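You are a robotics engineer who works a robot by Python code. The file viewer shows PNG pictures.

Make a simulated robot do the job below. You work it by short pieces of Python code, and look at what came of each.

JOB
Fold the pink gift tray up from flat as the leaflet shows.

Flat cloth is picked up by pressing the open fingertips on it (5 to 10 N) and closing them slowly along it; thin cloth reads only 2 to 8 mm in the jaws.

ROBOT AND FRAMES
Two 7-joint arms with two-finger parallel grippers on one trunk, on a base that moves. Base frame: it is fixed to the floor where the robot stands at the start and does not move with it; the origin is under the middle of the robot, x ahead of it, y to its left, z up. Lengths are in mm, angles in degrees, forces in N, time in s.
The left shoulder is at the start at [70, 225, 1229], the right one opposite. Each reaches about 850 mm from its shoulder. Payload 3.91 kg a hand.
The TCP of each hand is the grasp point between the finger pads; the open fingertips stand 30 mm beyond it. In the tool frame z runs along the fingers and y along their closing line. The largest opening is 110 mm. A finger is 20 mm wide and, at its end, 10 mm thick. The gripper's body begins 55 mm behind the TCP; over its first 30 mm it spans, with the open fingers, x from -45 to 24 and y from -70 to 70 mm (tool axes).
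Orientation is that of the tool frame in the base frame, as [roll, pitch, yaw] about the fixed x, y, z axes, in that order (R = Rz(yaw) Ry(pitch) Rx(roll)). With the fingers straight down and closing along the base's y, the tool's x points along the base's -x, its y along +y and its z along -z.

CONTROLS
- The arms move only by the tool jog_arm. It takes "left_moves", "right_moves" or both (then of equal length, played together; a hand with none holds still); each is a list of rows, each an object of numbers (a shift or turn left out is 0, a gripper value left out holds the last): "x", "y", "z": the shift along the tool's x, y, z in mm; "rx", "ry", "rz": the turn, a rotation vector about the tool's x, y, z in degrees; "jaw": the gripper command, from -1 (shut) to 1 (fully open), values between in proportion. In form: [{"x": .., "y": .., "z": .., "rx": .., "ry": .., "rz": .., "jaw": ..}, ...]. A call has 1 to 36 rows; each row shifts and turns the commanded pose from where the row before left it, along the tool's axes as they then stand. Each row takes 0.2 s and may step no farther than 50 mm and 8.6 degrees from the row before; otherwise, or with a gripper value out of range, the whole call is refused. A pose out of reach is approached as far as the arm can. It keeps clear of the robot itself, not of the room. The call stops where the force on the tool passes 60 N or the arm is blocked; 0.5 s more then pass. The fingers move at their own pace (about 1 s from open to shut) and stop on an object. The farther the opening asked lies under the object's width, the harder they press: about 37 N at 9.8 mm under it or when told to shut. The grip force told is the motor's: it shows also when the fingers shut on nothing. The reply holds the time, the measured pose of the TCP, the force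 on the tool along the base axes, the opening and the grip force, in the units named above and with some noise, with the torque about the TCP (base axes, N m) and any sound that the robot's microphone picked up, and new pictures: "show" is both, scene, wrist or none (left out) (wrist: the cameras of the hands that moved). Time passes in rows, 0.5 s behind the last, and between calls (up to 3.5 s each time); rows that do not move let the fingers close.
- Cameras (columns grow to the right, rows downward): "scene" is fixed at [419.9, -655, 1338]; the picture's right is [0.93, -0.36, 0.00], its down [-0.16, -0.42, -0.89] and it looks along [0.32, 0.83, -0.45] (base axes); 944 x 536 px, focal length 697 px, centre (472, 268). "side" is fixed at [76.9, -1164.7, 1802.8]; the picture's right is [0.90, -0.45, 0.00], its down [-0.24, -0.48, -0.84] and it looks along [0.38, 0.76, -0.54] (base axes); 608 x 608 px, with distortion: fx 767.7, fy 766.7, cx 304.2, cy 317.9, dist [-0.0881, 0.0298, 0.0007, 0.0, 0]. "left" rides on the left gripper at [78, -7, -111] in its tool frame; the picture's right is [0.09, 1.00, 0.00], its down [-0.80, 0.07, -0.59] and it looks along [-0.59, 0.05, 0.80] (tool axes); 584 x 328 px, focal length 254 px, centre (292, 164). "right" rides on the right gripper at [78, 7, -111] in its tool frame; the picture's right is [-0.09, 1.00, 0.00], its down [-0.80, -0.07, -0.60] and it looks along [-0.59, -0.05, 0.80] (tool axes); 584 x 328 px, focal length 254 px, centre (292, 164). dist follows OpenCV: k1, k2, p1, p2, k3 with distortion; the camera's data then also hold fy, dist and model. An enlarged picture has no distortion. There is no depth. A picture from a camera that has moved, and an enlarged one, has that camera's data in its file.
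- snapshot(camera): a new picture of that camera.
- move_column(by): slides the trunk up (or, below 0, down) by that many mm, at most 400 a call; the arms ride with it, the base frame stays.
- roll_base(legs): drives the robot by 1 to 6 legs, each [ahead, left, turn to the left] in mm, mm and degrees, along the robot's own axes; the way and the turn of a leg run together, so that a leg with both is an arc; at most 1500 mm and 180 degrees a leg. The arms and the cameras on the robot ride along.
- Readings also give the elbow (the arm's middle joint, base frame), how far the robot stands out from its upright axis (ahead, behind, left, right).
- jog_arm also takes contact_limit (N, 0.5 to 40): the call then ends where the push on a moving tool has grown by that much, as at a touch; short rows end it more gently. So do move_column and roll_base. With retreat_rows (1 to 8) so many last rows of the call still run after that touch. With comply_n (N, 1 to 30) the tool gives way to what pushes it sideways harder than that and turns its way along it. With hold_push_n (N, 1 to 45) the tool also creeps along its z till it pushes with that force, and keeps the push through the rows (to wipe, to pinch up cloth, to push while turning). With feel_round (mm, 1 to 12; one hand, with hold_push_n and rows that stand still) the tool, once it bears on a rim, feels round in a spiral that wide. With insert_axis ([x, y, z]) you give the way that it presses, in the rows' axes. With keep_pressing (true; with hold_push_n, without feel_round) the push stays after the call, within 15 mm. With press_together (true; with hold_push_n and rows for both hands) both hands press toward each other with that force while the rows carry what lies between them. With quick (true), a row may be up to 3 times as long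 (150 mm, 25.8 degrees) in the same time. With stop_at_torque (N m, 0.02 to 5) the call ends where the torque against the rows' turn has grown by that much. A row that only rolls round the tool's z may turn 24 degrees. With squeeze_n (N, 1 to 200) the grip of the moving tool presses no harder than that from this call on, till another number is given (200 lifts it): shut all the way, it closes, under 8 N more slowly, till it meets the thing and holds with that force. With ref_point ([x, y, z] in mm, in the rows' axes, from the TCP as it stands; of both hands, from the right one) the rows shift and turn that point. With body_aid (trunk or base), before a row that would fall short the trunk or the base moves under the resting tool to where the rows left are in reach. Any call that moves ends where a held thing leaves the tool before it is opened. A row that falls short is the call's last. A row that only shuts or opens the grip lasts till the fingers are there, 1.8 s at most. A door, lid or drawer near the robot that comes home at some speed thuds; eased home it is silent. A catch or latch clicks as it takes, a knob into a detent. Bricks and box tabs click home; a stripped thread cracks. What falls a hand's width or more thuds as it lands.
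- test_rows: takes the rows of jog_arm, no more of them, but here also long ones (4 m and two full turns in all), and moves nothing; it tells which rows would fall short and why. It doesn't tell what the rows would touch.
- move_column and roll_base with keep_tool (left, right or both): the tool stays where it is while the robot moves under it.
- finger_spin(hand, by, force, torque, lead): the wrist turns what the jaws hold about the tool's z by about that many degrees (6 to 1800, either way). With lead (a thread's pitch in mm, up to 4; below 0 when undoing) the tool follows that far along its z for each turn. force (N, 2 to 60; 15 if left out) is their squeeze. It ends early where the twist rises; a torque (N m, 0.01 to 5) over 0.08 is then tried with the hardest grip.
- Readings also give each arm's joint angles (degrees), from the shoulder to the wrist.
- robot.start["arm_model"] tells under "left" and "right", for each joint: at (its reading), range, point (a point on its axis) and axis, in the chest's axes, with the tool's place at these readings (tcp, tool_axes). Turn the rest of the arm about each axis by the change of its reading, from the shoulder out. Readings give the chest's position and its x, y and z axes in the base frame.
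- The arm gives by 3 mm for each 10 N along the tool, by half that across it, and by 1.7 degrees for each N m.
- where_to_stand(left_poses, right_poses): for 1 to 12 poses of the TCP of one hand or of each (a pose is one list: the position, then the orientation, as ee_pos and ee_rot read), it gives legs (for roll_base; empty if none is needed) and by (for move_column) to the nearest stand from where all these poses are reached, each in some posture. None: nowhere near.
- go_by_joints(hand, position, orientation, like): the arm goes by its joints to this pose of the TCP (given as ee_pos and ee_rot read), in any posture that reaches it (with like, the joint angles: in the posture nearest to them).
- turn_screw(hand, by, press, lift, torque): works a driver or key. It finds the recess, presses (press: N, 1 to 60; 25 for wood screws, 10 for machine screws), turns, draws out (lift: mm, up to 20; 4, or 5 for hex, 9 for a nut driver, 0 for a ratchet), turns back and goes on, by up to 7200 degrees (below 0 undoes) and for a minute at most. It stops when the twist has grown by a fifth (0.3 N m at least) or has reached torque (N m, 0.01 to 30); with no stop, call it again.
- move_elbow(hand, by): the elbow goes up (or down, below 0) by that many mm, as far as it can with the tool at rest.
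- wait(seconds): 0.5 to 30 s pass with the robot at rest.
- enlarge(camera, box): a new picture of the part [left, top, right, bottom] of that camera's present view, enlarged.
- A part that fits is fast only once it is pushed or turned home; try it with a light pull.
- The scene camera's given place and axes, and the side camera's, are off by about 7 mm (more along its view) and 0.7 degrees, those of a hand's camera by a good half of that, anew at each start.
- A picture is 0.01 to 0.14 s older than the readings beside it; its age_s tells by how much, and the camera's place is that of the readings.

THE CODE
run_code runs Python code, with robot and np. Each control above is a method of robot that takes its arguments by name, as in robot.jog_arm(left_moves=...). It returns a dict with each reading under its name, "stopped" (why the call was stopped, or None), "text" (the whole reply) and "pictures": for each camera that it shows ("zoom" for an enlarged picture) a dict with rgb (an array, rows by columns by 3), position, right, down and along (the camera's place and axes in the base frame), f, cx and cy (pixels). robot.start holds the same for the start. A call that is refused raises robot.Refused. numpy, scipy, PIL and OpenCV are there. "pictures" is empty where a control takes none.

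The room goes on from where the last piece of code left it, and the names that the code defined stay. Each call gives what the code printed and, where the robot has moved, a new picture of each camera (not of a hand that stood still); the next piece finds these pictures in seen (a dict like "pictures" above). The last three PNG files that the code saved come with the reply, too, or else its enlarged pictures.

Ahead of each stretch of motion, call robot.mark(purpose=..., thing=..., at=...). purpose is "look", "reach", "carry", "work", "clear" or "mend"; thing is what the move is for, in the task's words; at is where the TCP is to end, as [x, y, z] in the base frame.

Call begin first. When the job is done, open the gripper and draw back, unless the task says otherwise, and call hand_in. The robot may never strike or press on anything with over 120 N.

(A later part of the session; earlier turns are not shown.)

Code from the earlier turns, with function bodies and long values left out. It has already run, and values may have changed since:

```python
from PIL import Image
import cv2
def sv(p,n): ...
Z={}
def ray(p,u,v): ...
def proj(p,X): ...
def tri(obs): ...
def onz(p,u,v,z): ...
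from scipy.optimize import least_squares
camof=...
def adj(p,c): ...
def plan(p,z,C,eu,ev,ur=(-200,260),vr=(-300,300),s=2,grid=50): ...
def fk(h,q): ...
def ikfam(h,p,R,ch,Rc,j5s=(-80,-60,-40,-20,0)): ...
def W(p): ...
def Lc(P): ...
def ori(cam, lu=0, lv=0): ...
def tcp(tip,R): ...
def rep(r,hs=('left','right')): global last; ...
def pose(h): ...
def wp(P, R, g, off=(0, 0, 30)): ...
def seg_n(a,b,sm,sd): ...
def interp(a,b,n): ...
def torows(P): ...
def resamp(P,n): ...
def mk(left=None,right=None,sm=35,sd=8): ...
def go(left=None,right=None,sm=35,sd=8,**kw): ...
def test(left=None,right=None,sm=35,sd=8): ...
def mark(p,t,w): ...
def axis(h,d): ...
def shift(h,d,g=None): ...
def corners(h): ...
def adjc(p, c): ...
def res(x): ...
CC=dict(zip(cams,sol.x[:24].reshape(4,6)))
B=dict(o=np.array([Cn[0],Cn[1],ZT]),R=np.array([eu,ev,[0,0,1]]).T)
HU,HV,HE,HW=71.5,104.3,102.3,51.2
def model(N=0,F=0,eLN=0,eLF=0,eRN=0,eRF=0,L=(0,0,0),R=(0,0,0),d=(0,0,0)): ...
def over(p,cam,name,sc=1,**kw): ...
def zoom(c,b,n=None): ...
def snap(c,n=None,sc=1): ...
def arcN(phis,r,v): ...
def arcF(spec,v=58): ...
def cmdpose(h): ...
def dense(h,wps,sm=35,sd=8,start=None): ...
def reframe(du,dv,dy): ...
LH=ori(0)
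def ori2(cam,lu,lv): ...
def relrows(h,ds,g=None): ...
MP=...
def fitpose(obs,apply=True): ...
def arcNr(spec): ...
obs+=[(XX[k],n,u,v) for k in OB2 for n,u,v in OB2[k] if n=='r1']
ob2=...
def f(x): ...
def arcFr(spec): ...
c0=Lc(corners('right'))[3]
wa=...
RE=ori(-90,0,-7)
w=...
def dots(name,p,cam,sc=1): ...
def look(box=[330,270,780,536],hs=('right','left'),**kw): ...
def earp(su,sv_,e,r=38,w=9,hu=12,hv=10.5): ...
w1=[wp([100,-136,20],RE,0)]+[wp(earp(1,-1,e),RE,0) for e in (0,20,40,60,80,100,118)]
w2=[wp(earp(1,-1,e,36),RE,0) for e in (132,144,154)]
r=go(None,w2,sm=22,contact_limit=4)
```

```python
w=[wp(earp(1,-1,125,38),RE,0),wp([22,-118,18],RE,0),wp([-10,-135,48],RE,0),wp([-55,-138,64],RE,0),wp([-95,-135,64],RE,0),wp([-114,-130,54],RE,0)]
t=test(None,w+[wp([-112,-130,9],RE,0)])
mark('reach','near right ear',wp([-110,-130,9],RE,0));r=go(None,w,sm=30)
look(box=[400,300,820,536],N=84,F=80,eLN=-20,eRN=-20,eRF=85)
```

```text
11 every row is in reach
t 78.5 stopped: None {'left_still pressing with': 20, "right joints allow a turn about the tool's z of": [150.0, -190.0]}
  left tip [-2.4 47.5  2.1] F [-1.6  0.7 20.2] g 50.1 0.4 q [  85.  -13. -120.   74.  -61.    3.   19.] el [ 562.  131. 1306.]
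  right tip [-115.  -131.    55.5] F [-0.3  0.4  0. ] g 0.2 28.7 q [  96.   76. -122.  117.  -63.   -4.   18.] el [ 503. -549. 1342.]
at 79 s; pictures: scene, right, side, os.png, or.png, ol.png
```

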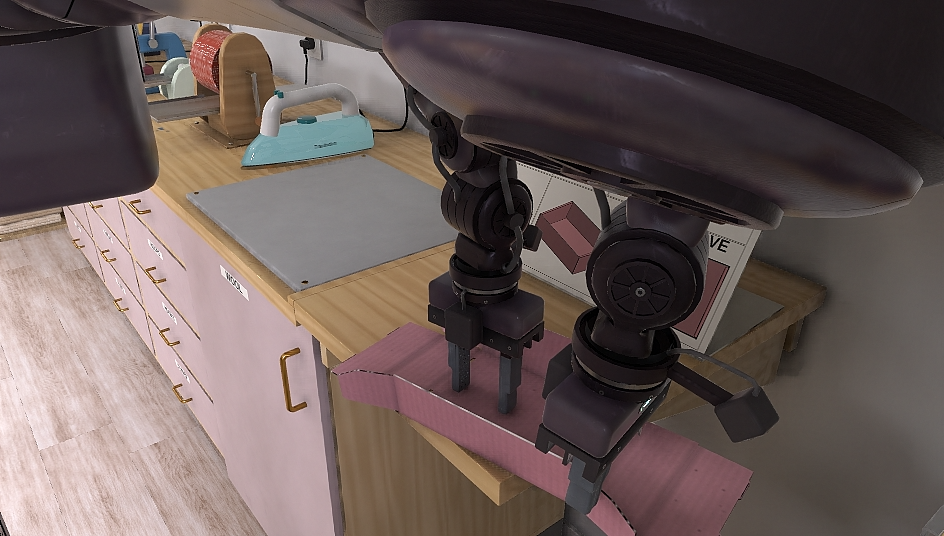

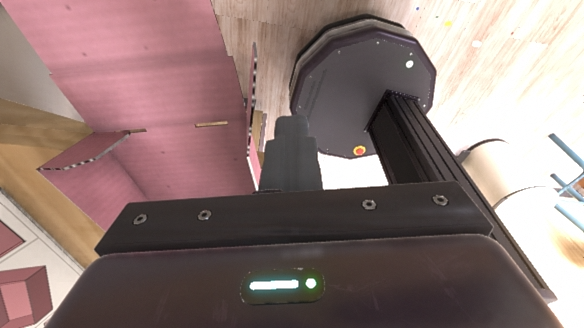

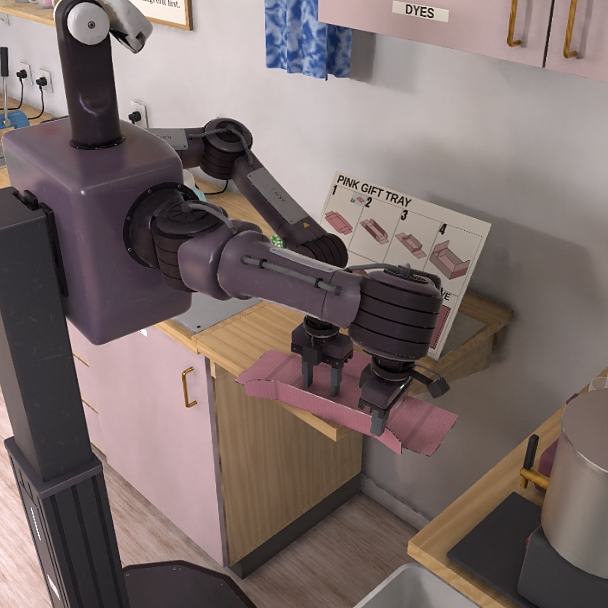

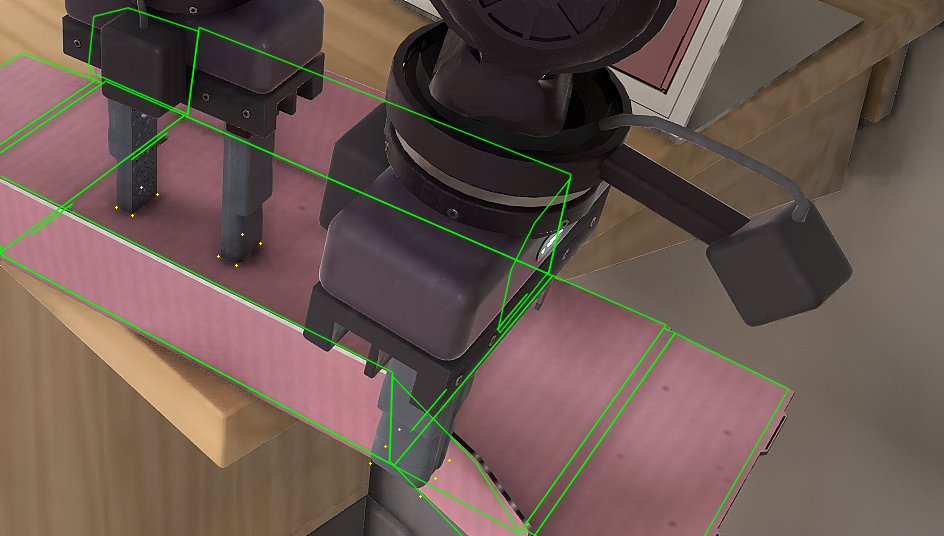

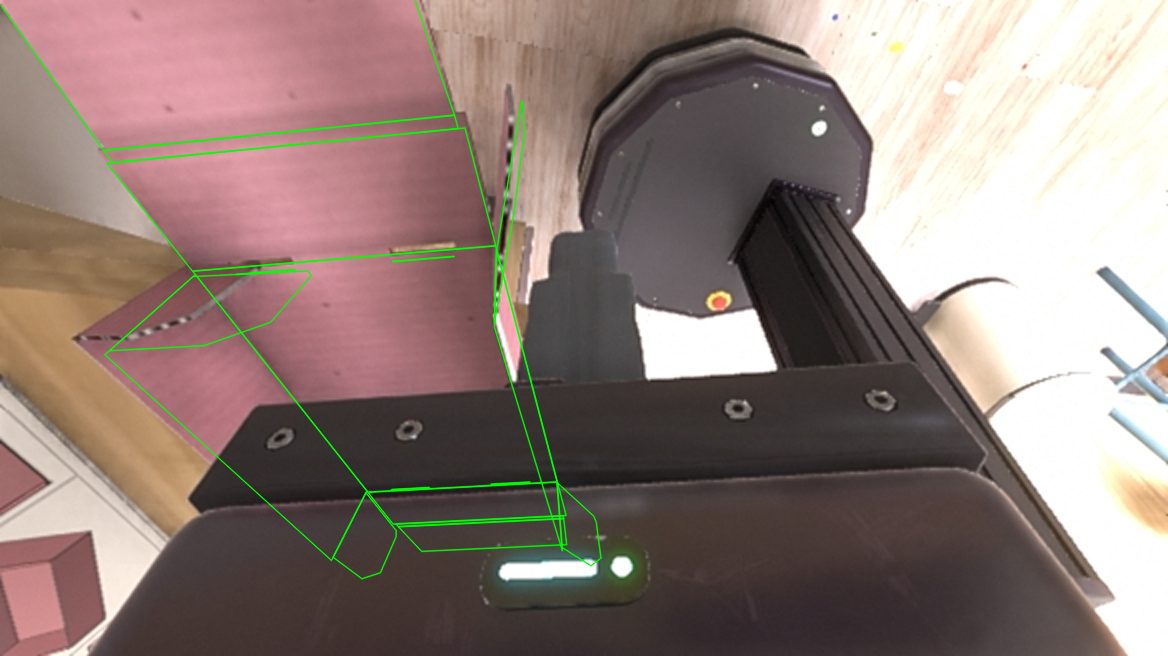

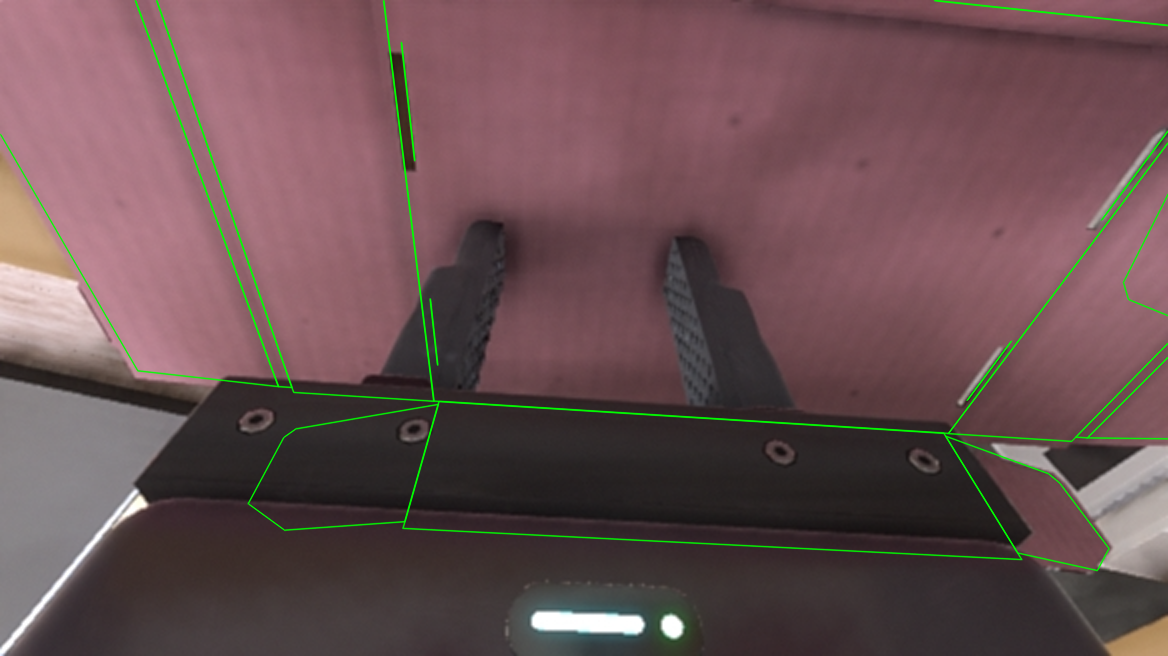

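```python
p=zoom('right',[20,60,280,200],'g1');Image.open('g1.png').resize((1168,656),Image.LANCZOS).save('g1.png')
p=zoom('side',[230,330,470,470],'g2')
```

```text
at 79 s; pictures: g1.png, g2.png
```

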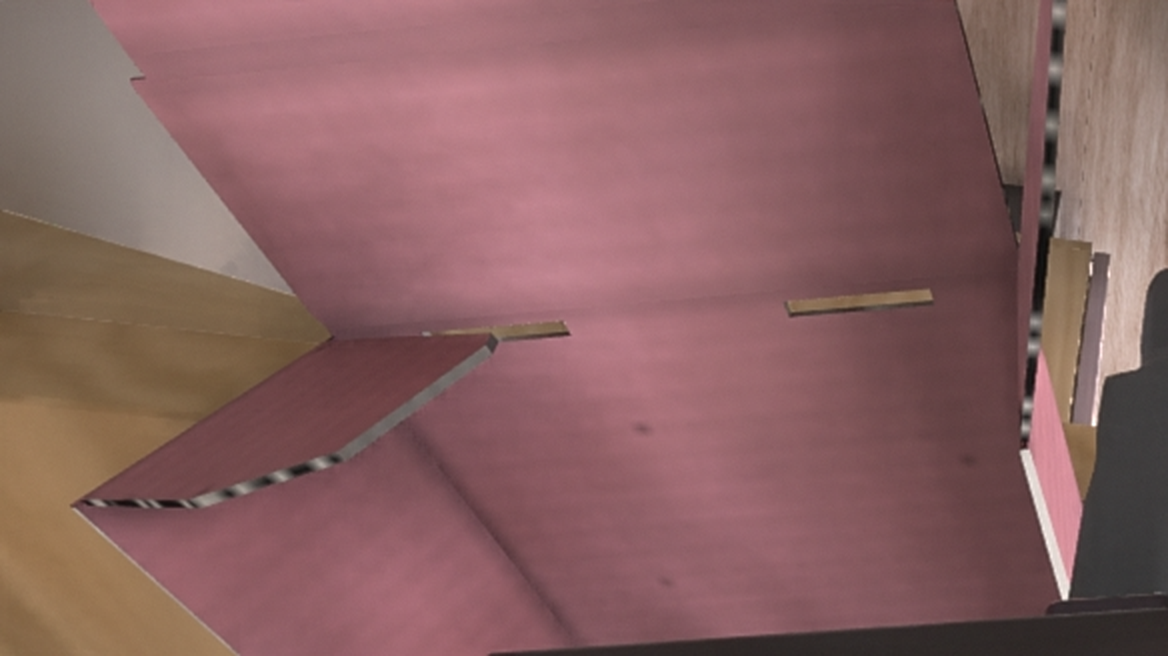

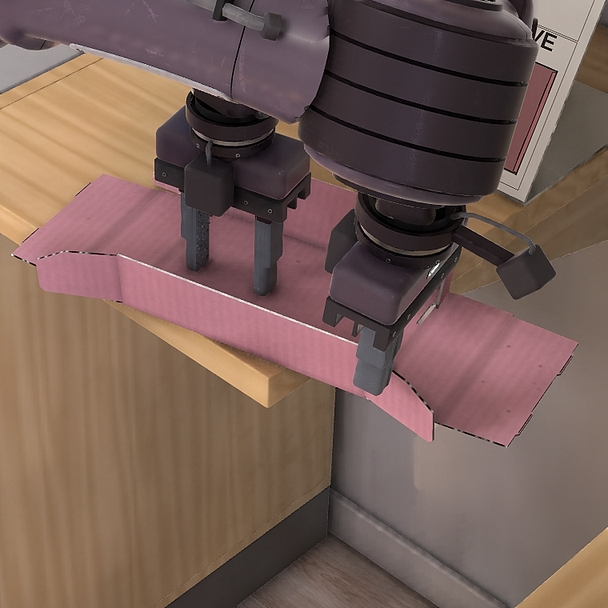

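```python
def wallpt(su,a,v,h):
    a=np.radians(a);return np.array([su*(HU+h*np.cos(a)),v,.8+h*np.sin(a)])
def earpt(su,sv_,a,e,x,h):
    ar=np.radians(a);e=np.radians(e)
    return wallpt(su,a,sv_*HE,h)+x*(np.array([0,sv_,0])*np.cos(e)+np.array([-su*np.sin(ar),0,np.cos(ar)])*np.sin(e))
def f(x):
    c=x[:6];b=x[6:9];F,N,e=x[9:]
    o=[(MP[k] if isinstance(k,str) else k,n,u,v) for k,n,u,v in ob2]+[(MP['slotRN'],'g1',430,151),(MP['floorRF'],'g1',165.5,168.5),([71.6,-157.6,1.4],'g1',65.5,39),([23,-101,1.6],'g1',284,164),
      (wallpt(1,F,-HE,HW),'g1',37,254),(wallpt(-1,N,-HE,HW),'g1',512.5,225),(earpt(1,-1,F,e,68,34),'g1',245,174),(earpt(1,-1,F,e,46,46.5),'g1',99,251) ,(earpt(1,-1,F,e,68,34),'g1',172,228)]
    o[-3]=(earpt(1,-1,F,e,68,5),'g1',245,174)
    return np.concatenate([c[:3]/2.7,c[3:]/.3,b/2]+[(proj(adjc(Z[n],c),P)-[u,v]) for P,n,u,v in obs[:4]]+[(proj(adjc(Z[n],c),P+B['R']@b)-[u,v]) for P,n,u,v in obs[4:]]+[proj(adjc(Z[n],c),W(np.array(k)+b))-[u,v] for k,n,u,v in o])
s=least_squares(f,np.r_[np.zeros(9),75,84,70]);print(s.x,s.fun)
```

```text
[ 1.1 -0.1 -3.3 -0.1 -0.4 -0.3  0.7 -0.6 -4.7 65.1 81.6 75.6] [ 0.4 -0.  -1.2 -0.4 -1.4 -1.1  0.4 -0.3 -2.3 -1.   1.6 -1.6 -3.2  2.7  0.6  2.6 -1.1 -3.7  2.3 -0.5  0.7 -0.8  0.4  0.7  2.1 -1.2 -1.5  0.2 -1.9 -0.2 -0.8
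 -0.5 -0.3 -0.3  0.2 -0.5 -2.  -0.1 -0.9 -1.2 -2.9  2.3 -0.1 -0.1 -0.6  1.3  1.2 -2.2 -1.6 -2.5  2.2 -2.1 -1.5  2.   2.9 -1.5  0.4  2.4 -1.5  0.5  3.1 -0.3
  0.4  3.6  0.  -3.1  0.4]
at 79 s; pictures: none, as the robot has not moved
```

```python
CC['right']=s.x[:6]
def RE2(lu):return ori2(-90,lu,-7)
w1=[wp([-108,-133,22],RE,0)]+[wp(earp(-1,-1,e),RE2(l),0) for e,l in ((-15,0),(5,0),(25,0),(45,0),(65,2),(85,6),(103,10))]+[wp(earp(-1,-1,e,37,9,10),RE2(l),0) for e,l in ((120,14),(135,16),(147,16),(156,16))]
w2=[wp(earp(-1,-1,130,38,9,10),RE2(14),0),wp([-28,-112,14],RE2(8),0),wp([-22,-135,35],RE2(2),0),wp([-15,-145,64],RE2(0),0)]
t=test(None,w1+w2)
mark('work','fold the near right ear in',w1[-1]);r=go(None,w1,sm=22)
over(snap('right'),'right','o2',2,N=84,F=73,eRN=153,eRF=73)
mark('clear','near right ear',w2[-1]);r=go(None,w2,sm=25)
look(box=[400,300,820,536],hs=('right',),N=84,F=73,eLN=-20,eRN=75,eRF=73)
```

```text
16 every row is in reach
t 81.6 stopped: None {'left_still pressing with': 20, "right joints allow a turn about the tool's z of": [140.0, -170.0]}
  left tip [-2.2 47.4  2.1] F [-1.2  1.5 20.5] g 50.1 0.5 q [  85.  -13. -120.   74.  -61.    3.   20.] el [ 561.  131. 1308.]
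  right tip [-44.2 -72.8   8.7] F [0.1 0.1 0.2] g 0.2 29.1 q [  86.   42. -119.   91.  -69.   10.   30.] el [ 622. -426. 1315.]
t 83.2 stopped: None {'left_still pressing with': 20, "right joints allow a turn about the tool's z of": [150.0, -200.0]}
  left tip [-2.2 47.4  2.1] F [-0.6  0.8 19.2] g 50.1 0.2 q [  85.  -13. -120.   74.  -61.    3.   20.] el [ 560.  127. 1306.]
  right tip [ -15.4 -144.1   64.9] F [-1.1 -0.5  0.2] g 0.2 28.5 q [  95.   58. -118.   99.  -64.    6.   20.] el [ 573. -494. 1348.]
at 83 s; pictures: scene, right, side, o2.png, os.png, or.png
```

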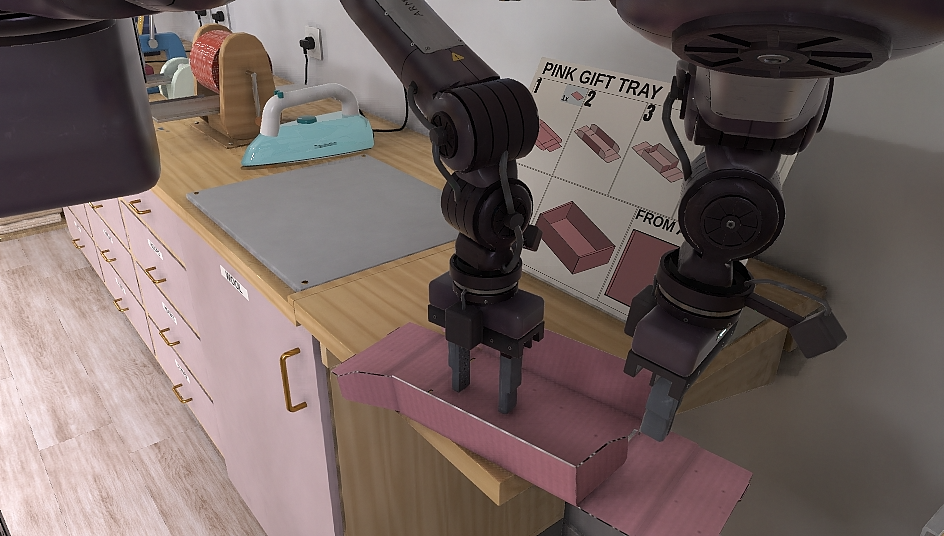

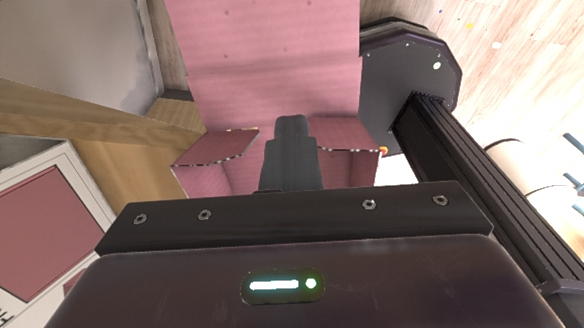

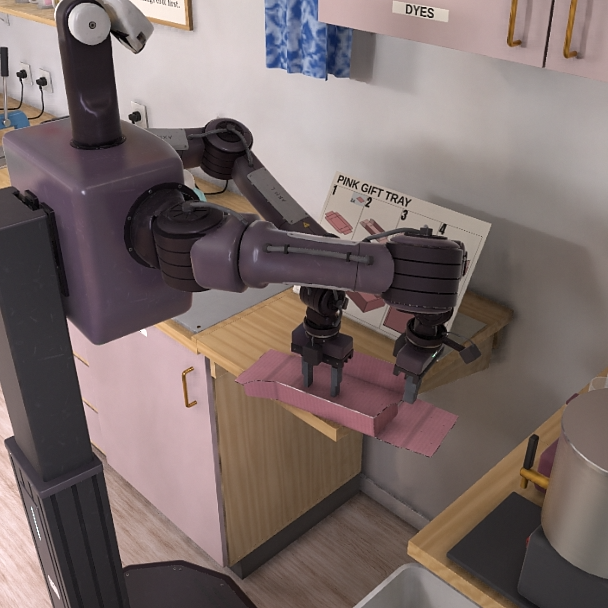

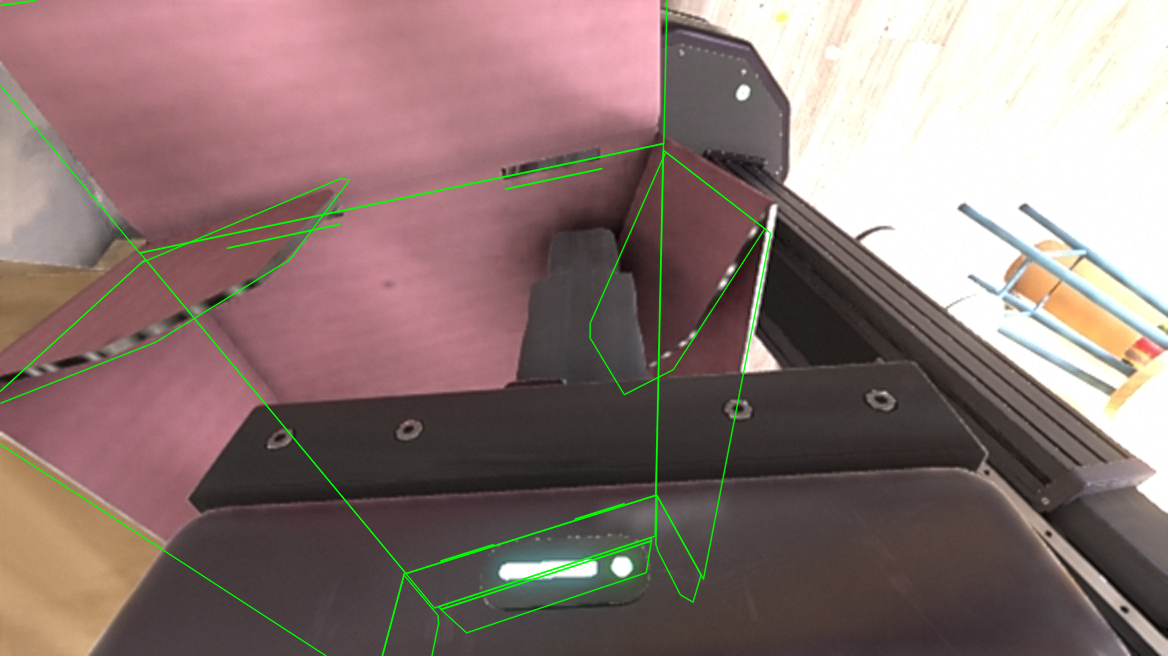

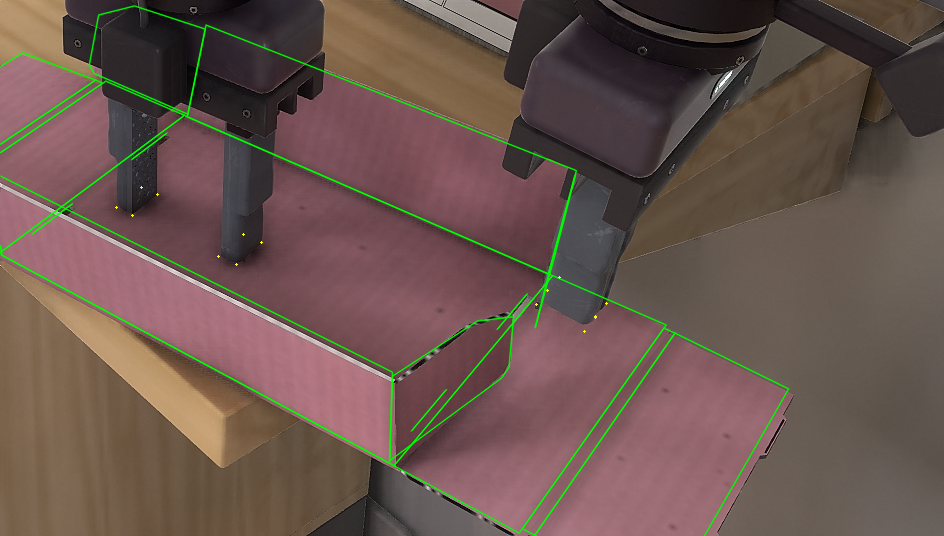

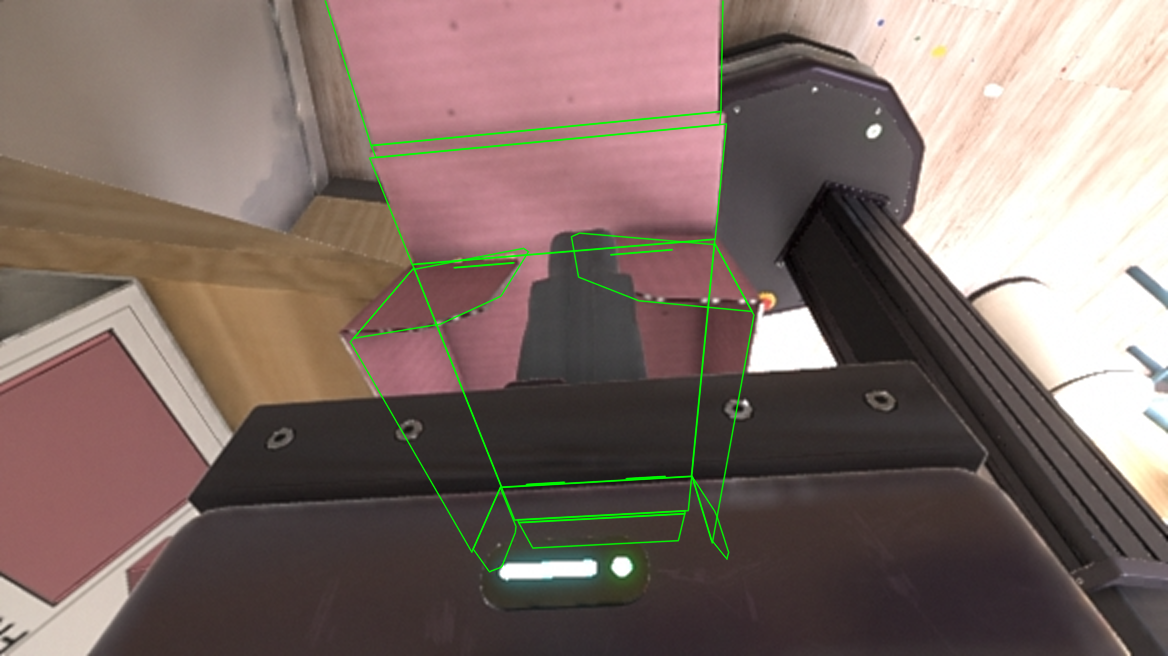

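```python
HE=103.3;reframe(0,-0.5,0)
RH=ori(-90,0,-20);LE=ori(0,0,6)
Lw=[wp([10,60,40],LH,30),wp([45,95,66],LE,0),wp([85,122,66],LE,0),wp([108,134,54],LE,0)]
Rw=[wp([-8,-110,74],ori(-90,0,-12),50),wp([0,-62,62],RH,50),wp([4,-20,10],RH,50)]
t=test(Lw,Rw,sm=28)
if 'every row' in t['text']:
    mark('reach','tray floor (right hand), far left ear (left hand)',Rw[-1]);r=go(Lw,Rw,sm=28)
    mark('work','hold the tray floor down',wp([4,-20,5],RH,50))
    r=robot.jog_arm(right_moves=[{}]*4,hold_push_n=20,insert_axis=axis('right',[0,0,-1]),keep_pressing=True);rep(r)
    look(N=81,F=72,eLN=-20,eRN=78,eRF=75)
```

```text
9 every row is in reach
t 85.5 stopped: None {"left joints allow a turn about the tool's z of": [190.0, -180.0], "right joints allow a turn about the tool's z of": [150.0, -210.0]}
  left tip [108.9 133.9  54.1] F [ 0.4 -0.1 -0.2] g 0.1 29.3 q [  95.   13. -120.   91.  -56.    4.    8.] el [ 544.  262. 1357.]
  right tip [  4.1 -21.7  10.1] F [ 0.6 -0.2  1. ] g 49.8 0.0 q [  83.   49. -115.   98.  -51.    9.   28.] el [ 604. -460. 1306.]
t 86.5 stopped: None {'left_mean force': [0.25, 0.35, 0.16], 'right_mean force': [-0.47, -1.81, 13.54], 'right_still pressing with': 20, "right joints allow a turn about the tool's z of": [150.0, -210.0]}
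  left tip [107.4 135.4  52.2] F [ 0.2 -0.  -0.3] g 0.1 28.9 q [  95.   13. -120.   91.  -55.    4.    8.] el [ 546.  259. 1354.]
  right tip [  5.1 -23.2   4.1] F [-2.6 -2.1 20.1] g 49.9 0.9 q [  83.   49. -115.   96.  -51.    9.   27.] el [ 602. -459. 1303.]
at 87 s; pictures: scene, right, left, side, os.png, or.png, ol.png
```

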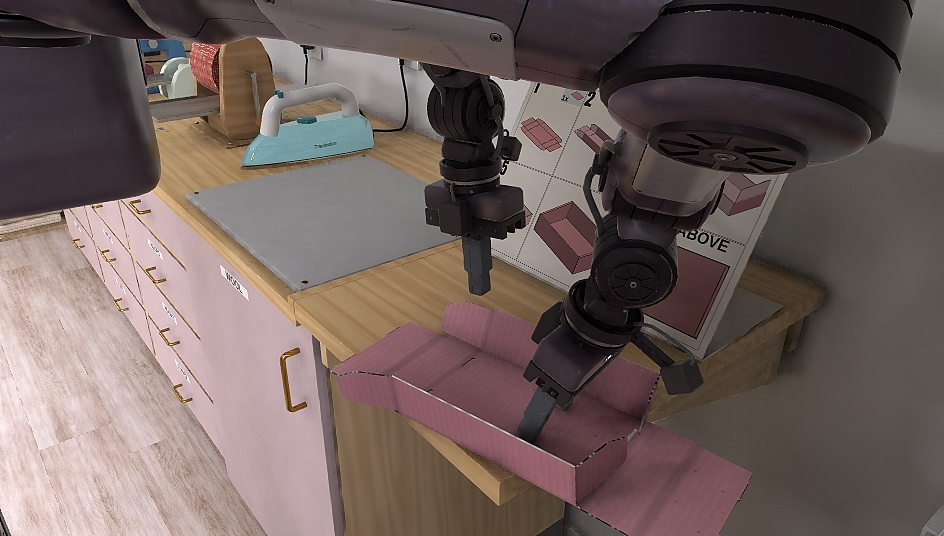

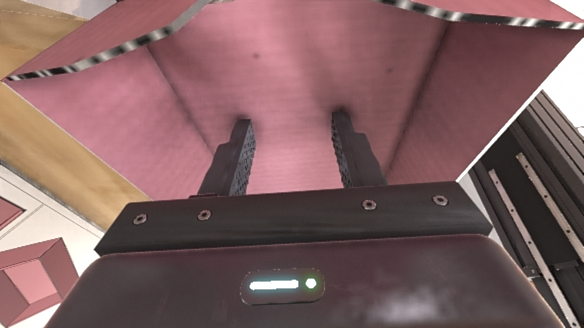

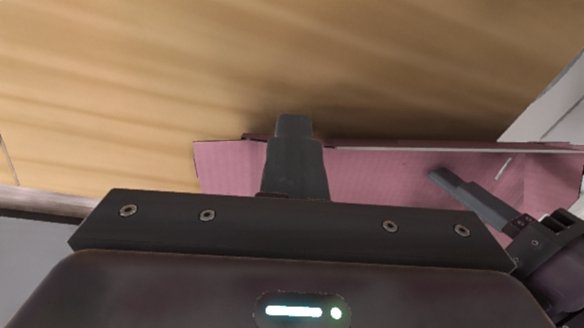

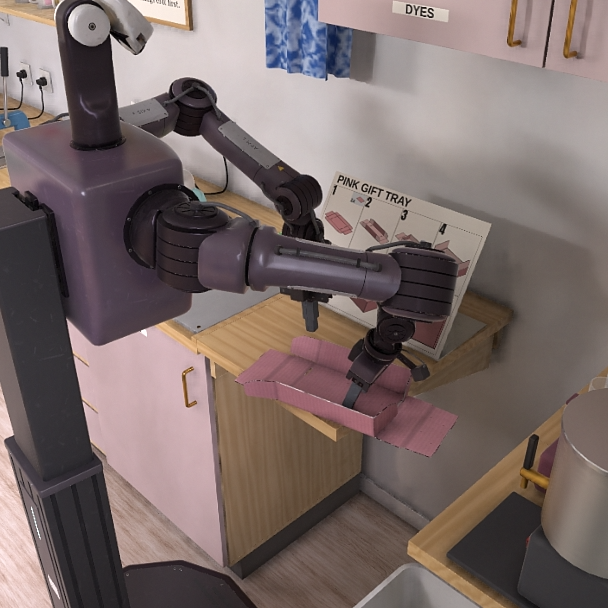

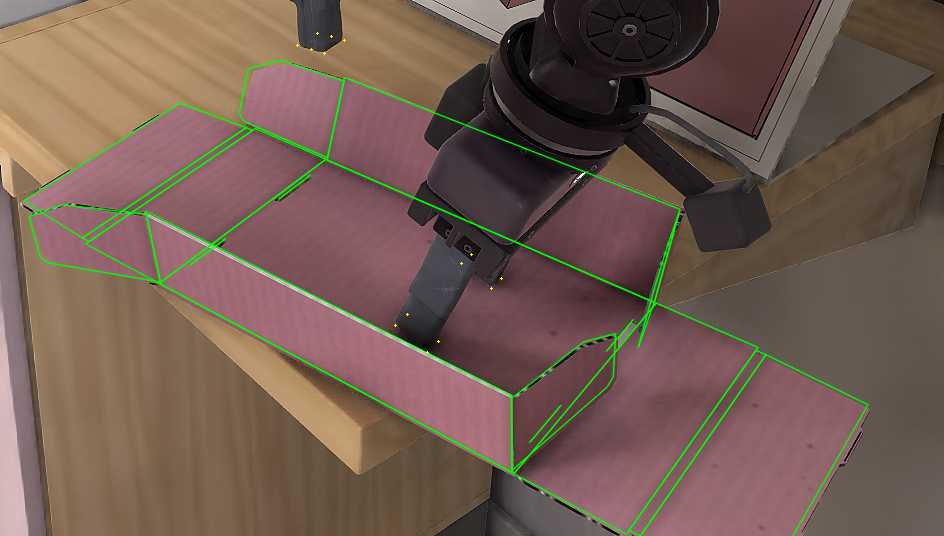

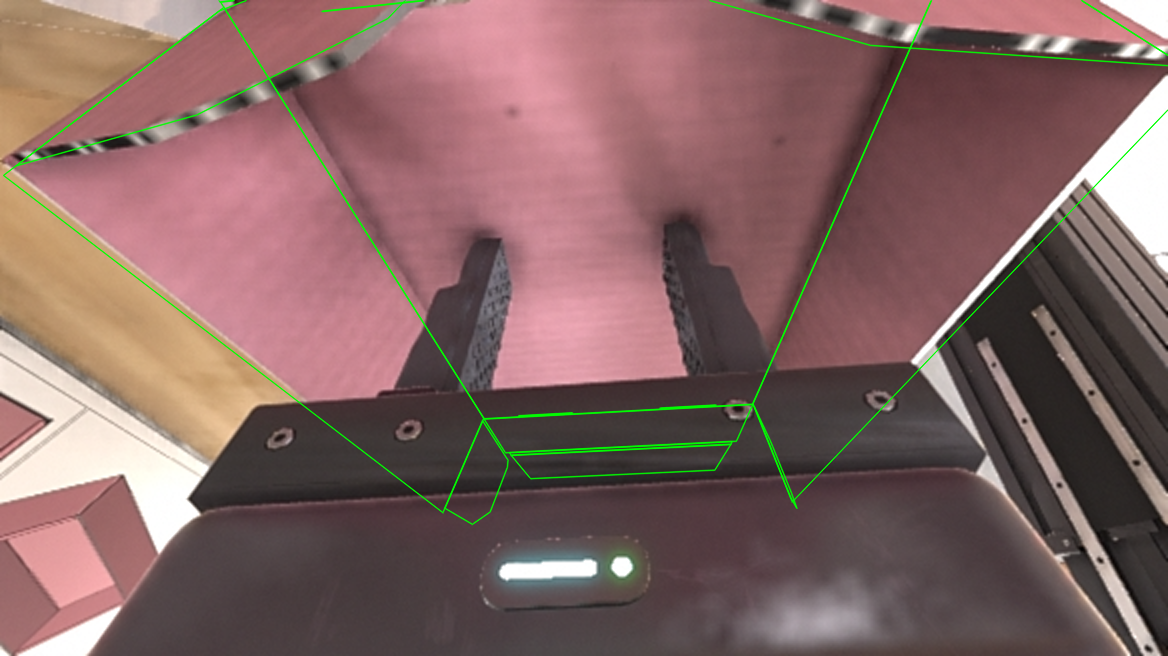

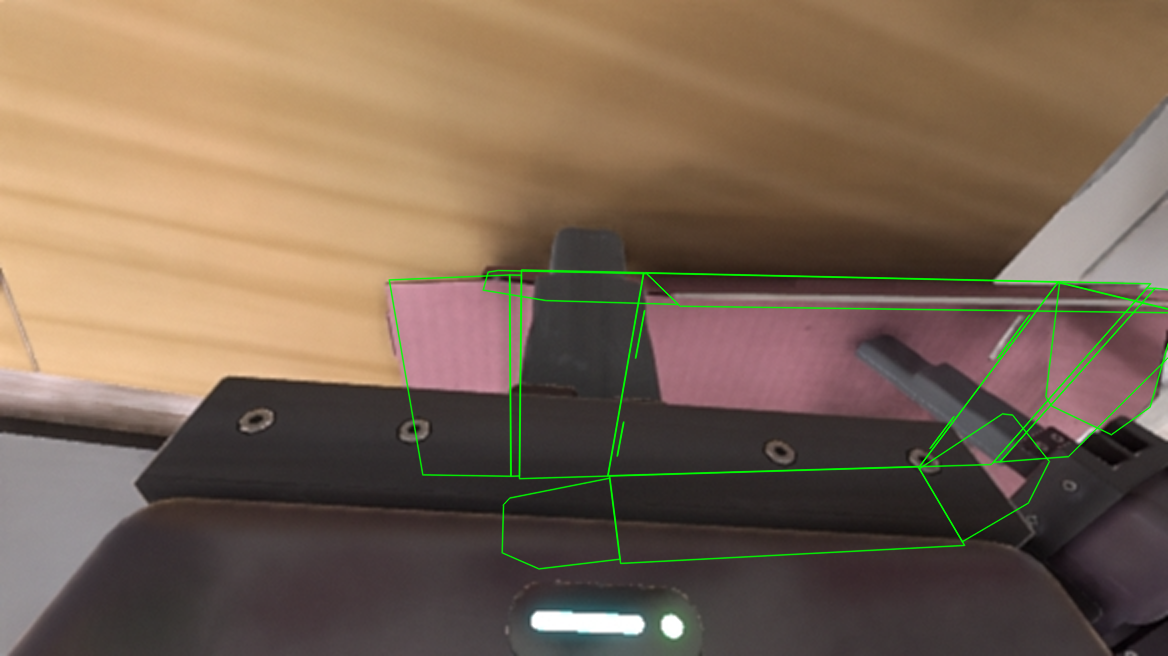

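```python
def LE2(lu):return ori2(0,lu,10)
def earp(su,sv_,e,r=38,w=9,hu=10,hv=10):
    e=np.radians(e);d=np.array([-su*np.sin(e),sv_*np.cos(e)]);m=np.array([su*np.cos(e),sv_*np.sin(e)])
    c=np.array([su*73,sv_*HE])+r*d+m*(hu*abs(m[0])+hv*abs(m[1])+.8)
    return [c[0],c[1],w]
w1=[wp([104,124,26],LE2(0),0),wp([84,122,12],LE2(0),0)]+[wp(earp(1,1,e,rr),LE2(l),0) for e,l,rr in ((18,0,30),(42,0,37),(65,-2,38),(85,-6,38),(103,-10,38),(120,-14,37),(135,-16,37),(148,-16,37),(158,-16,37))]
w2=[wp(earp(1,1,130),LE2(-14),0),wp([24,118,16],LE2(-7),0),wp([-10,135,48],LE2(0),0),wp([-55,138,64],LE2(0),0),wp([-95,135,64],LE2(0),0),wp([-114,130,54],LE2(0),0)]
w3=[wp([-110,131,22],LE2(0),0)]+[wp(earp(-1,1,e,rr),LE2(l),0) for e,l,rr in ((-15,0,35),(5,0,36),(25,0,38),(45,0,38),(65,2,38),(85,6,38),(103,10,38),(120,14,37),(135,16,37),(148,16,37),(158,16,37))]
t=test(w1+w2+w3,sm=45)
if 'every row' in t['text']:
    mark('work','fold the far left ear in',w1[-1]);r=go(w1,sm=22)
    over(zoom('scene',[330,270,780,536]),'scene','o1',N=81,F=72,eLN=-20,eRN=78,eRF=75,eLF=155)
    mark('reach','near left ear',w3[0]);r=go(w2,sm=30)
    look(hs=('left',),N=81,F=72,eLN=-20,eRN=78,eRF=75,eLF=78)
```

```text
31 every row is in reach
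t 90.3 stopped: None {'right_still pressing with': 20, "left joints allow a turn about the tool's z of": [110.0, -340.0]}
  left tip [48.  73.7 10. ] F [ 0.2  0.3 -0.2] g 0.1 28.9 q [  87.   -2. -121.   91.  -55.  -23.   20.] el [ 560.  186. 1314.]
  right tip [  5.4 -23.1   4.2] F [-1.7 -1.3 20.1] g 49.9 1.0 q [  82.   48. -115.   96.  -50.    9.   27.] el [ 601. -453. 1304.]
t 92.6 stopped: None {'right_still pressing with': 20, "left joints allow a turn about the tool's z of": [170.0, -140.0]}
  left tip [-114.9  130.3   51.7] F [-0.5 -0.3  0. ] g 0.1 28.7 q [  87.    2. -115.  116.  -60.  -20.   40.] el [ 560.  203. 1321.]
  right tip [  5.5 -22.9   5.2] F [-2.6 -2.4 20.1] g 49.9 1.0 q [  82.   48. -115.   96.  -50.   10.   27.] el [ 602. -454. 1304.]
at 93 s; pictures: scene, left, side, o1.png, os.png, ol.png
```

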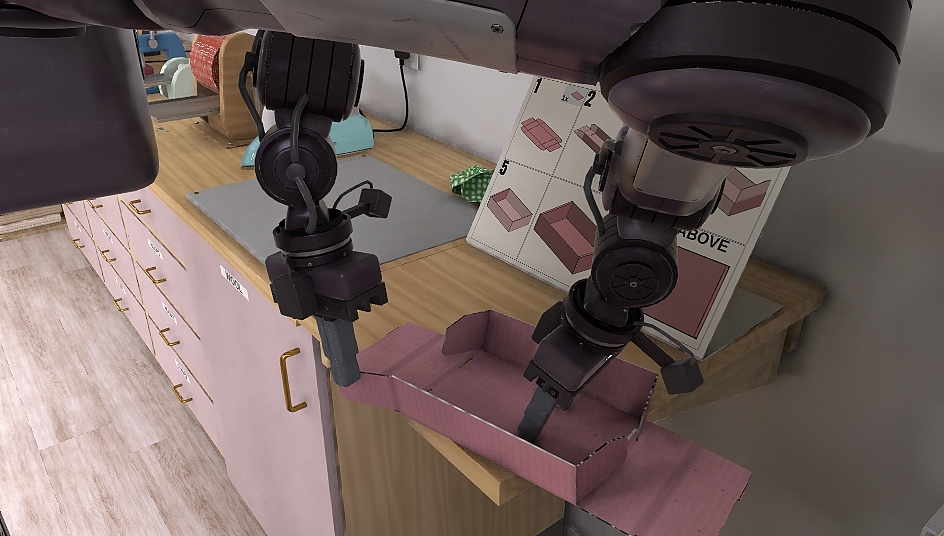

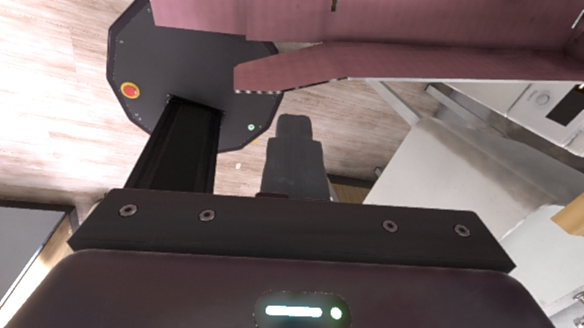

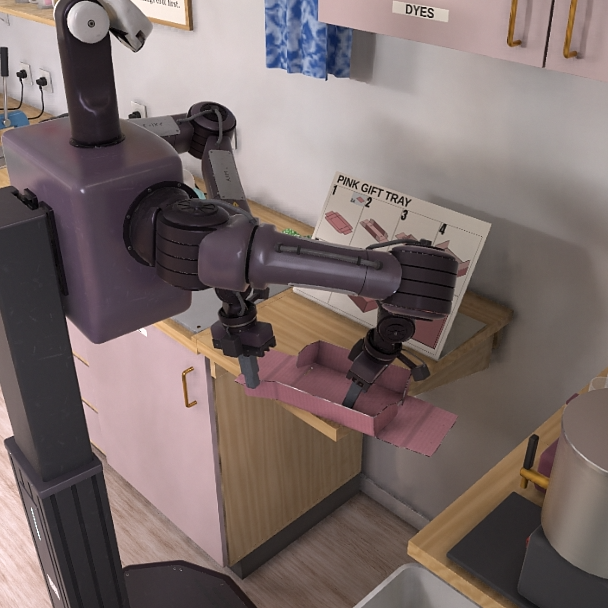

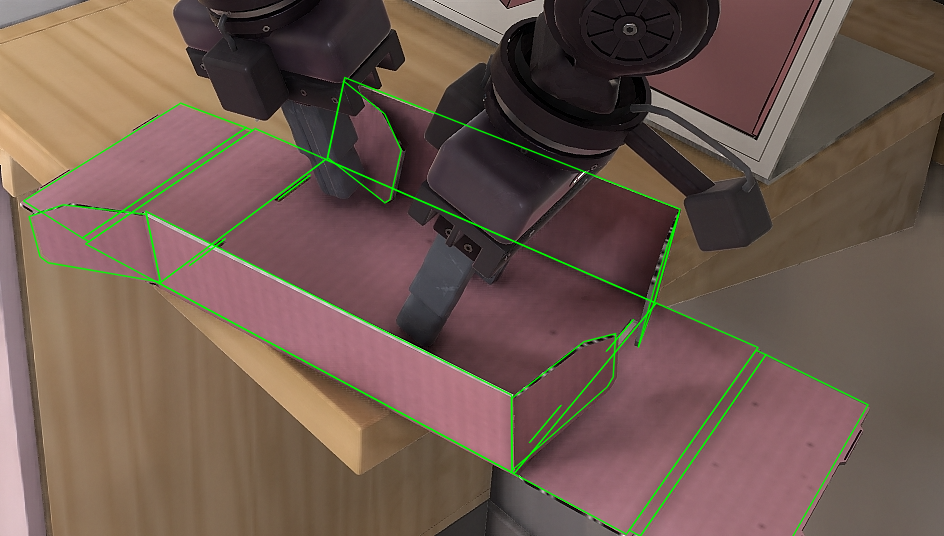

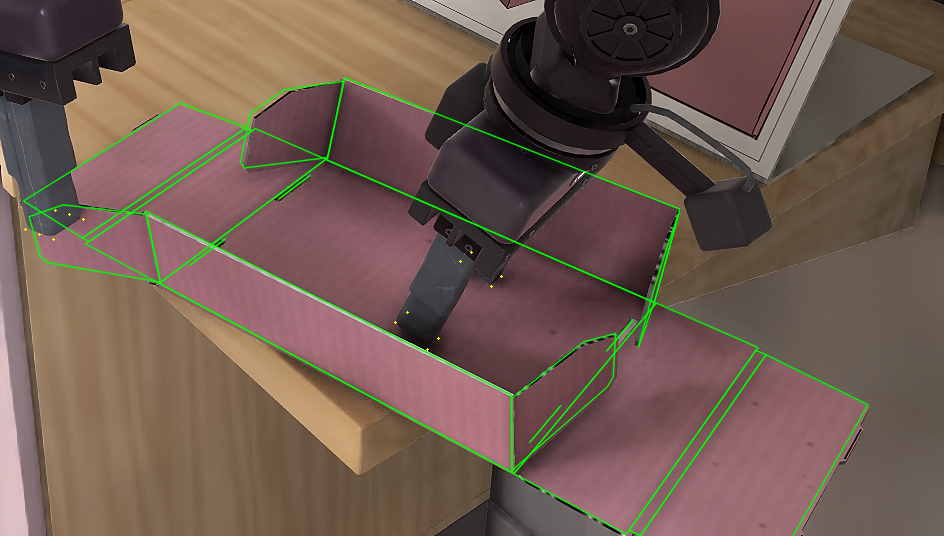

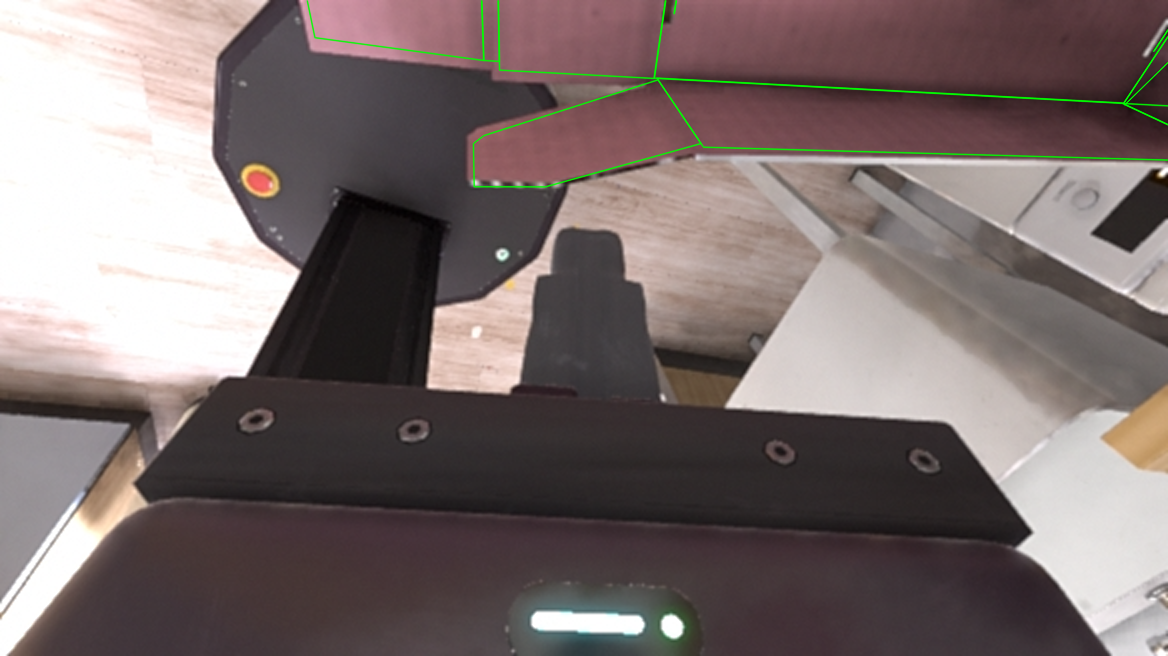

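```python
def EP(s,x,w,u,tilt,g,which='I_out'):
    # s=+1 left end (left hand, cam 0), s=-1 right end (right hand, cam 180); tool +y points inward for both
    R=ori(0 if s>0 else 180,0,s*tilt);y={'I_out':g/2+10,'I':g/2,'O':-g/2,'C':0}[which]
    return wp([u,s*(HV+x),w],R,g,(0,y,30))
def pol(s,phi,rho,u,tilt,g=0):return EP(s,rho*np.cos(np.radians(phi)),1+rho*np.sin(np.radians(phi)),u,tilt,g)
w4=[wp(earp(-1,1,130),LE2(14),0),wp([-26,114,14],LE2(8),0),wp([-30,150,20],ori(0,0,20),0),EP(1,100,24,-55,36,0),EP(1,128,14,-60,42,0)]
w5=[EP(1,100,-18,-60,42,0),pol(1,0,97,-60,42),pol(1,12,95,-60,42),pol(1,25,93,-55,42),pol(1,36,91,-45,42),pol(1,47,89,-32,42),pol(1,58,85,-18,42)]
t=test(w3+w4+w5,sm=45)
if 'every row' in t['text']:
    mark('work','fold the near left ear in',w3[-1]);r=go(w3,sm=22)
    mark('reach','left end flap',w5[0]);r=go(w4,sm=30)
    look(box=[280,250,700,490],hs=('left',),N=81,F=72,eLN=78,eRN=78,eRF=75,eLF=78)
```

```text
26 every row is in reach
t 95.5 stopped: None {'right_still pressing with': 20, "left joints allow a turn about the tool's z of": [210.0, -180.0]}
  left tip [-45.7  74.9   6.5] F [-0.7 -0.   0.7] g 0.1 28.3 q [  82.    4. -116.   89.  -49.    6.   16.] el [ 552.  220. 1291.]
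  right tip [  5.7 -22.7   5.3] F [-1.3 -0.2 19.3] g 49.9 0.4 q [  82.   48. -115.   96.  -50.   10.   27.] el [ 606. -452. 1302.]
t 98.5 stopped: None {'right_still pressing with': 20, "left joints allow a turn about the tool's z of": [130.0, -220.0]}
  left tip [-61.7 240.1  10. ] F [ 0.6 -0.7  0.1] g 0.1 28.4 q [  63.   61. -129.  127.    3.  -21.  -44.] el [ 347.  430. 1258.]
  right tip [  5.8 -22.6   5.2] F [-2.3 -2.7 19.9] g 49.9 0.8 q [  82.   48. -115.   96.  -50.   10.   27.] el [ 604. -454. 1306.]
at 98 s; pictures: scene, left, side, os.png, ol.png
```

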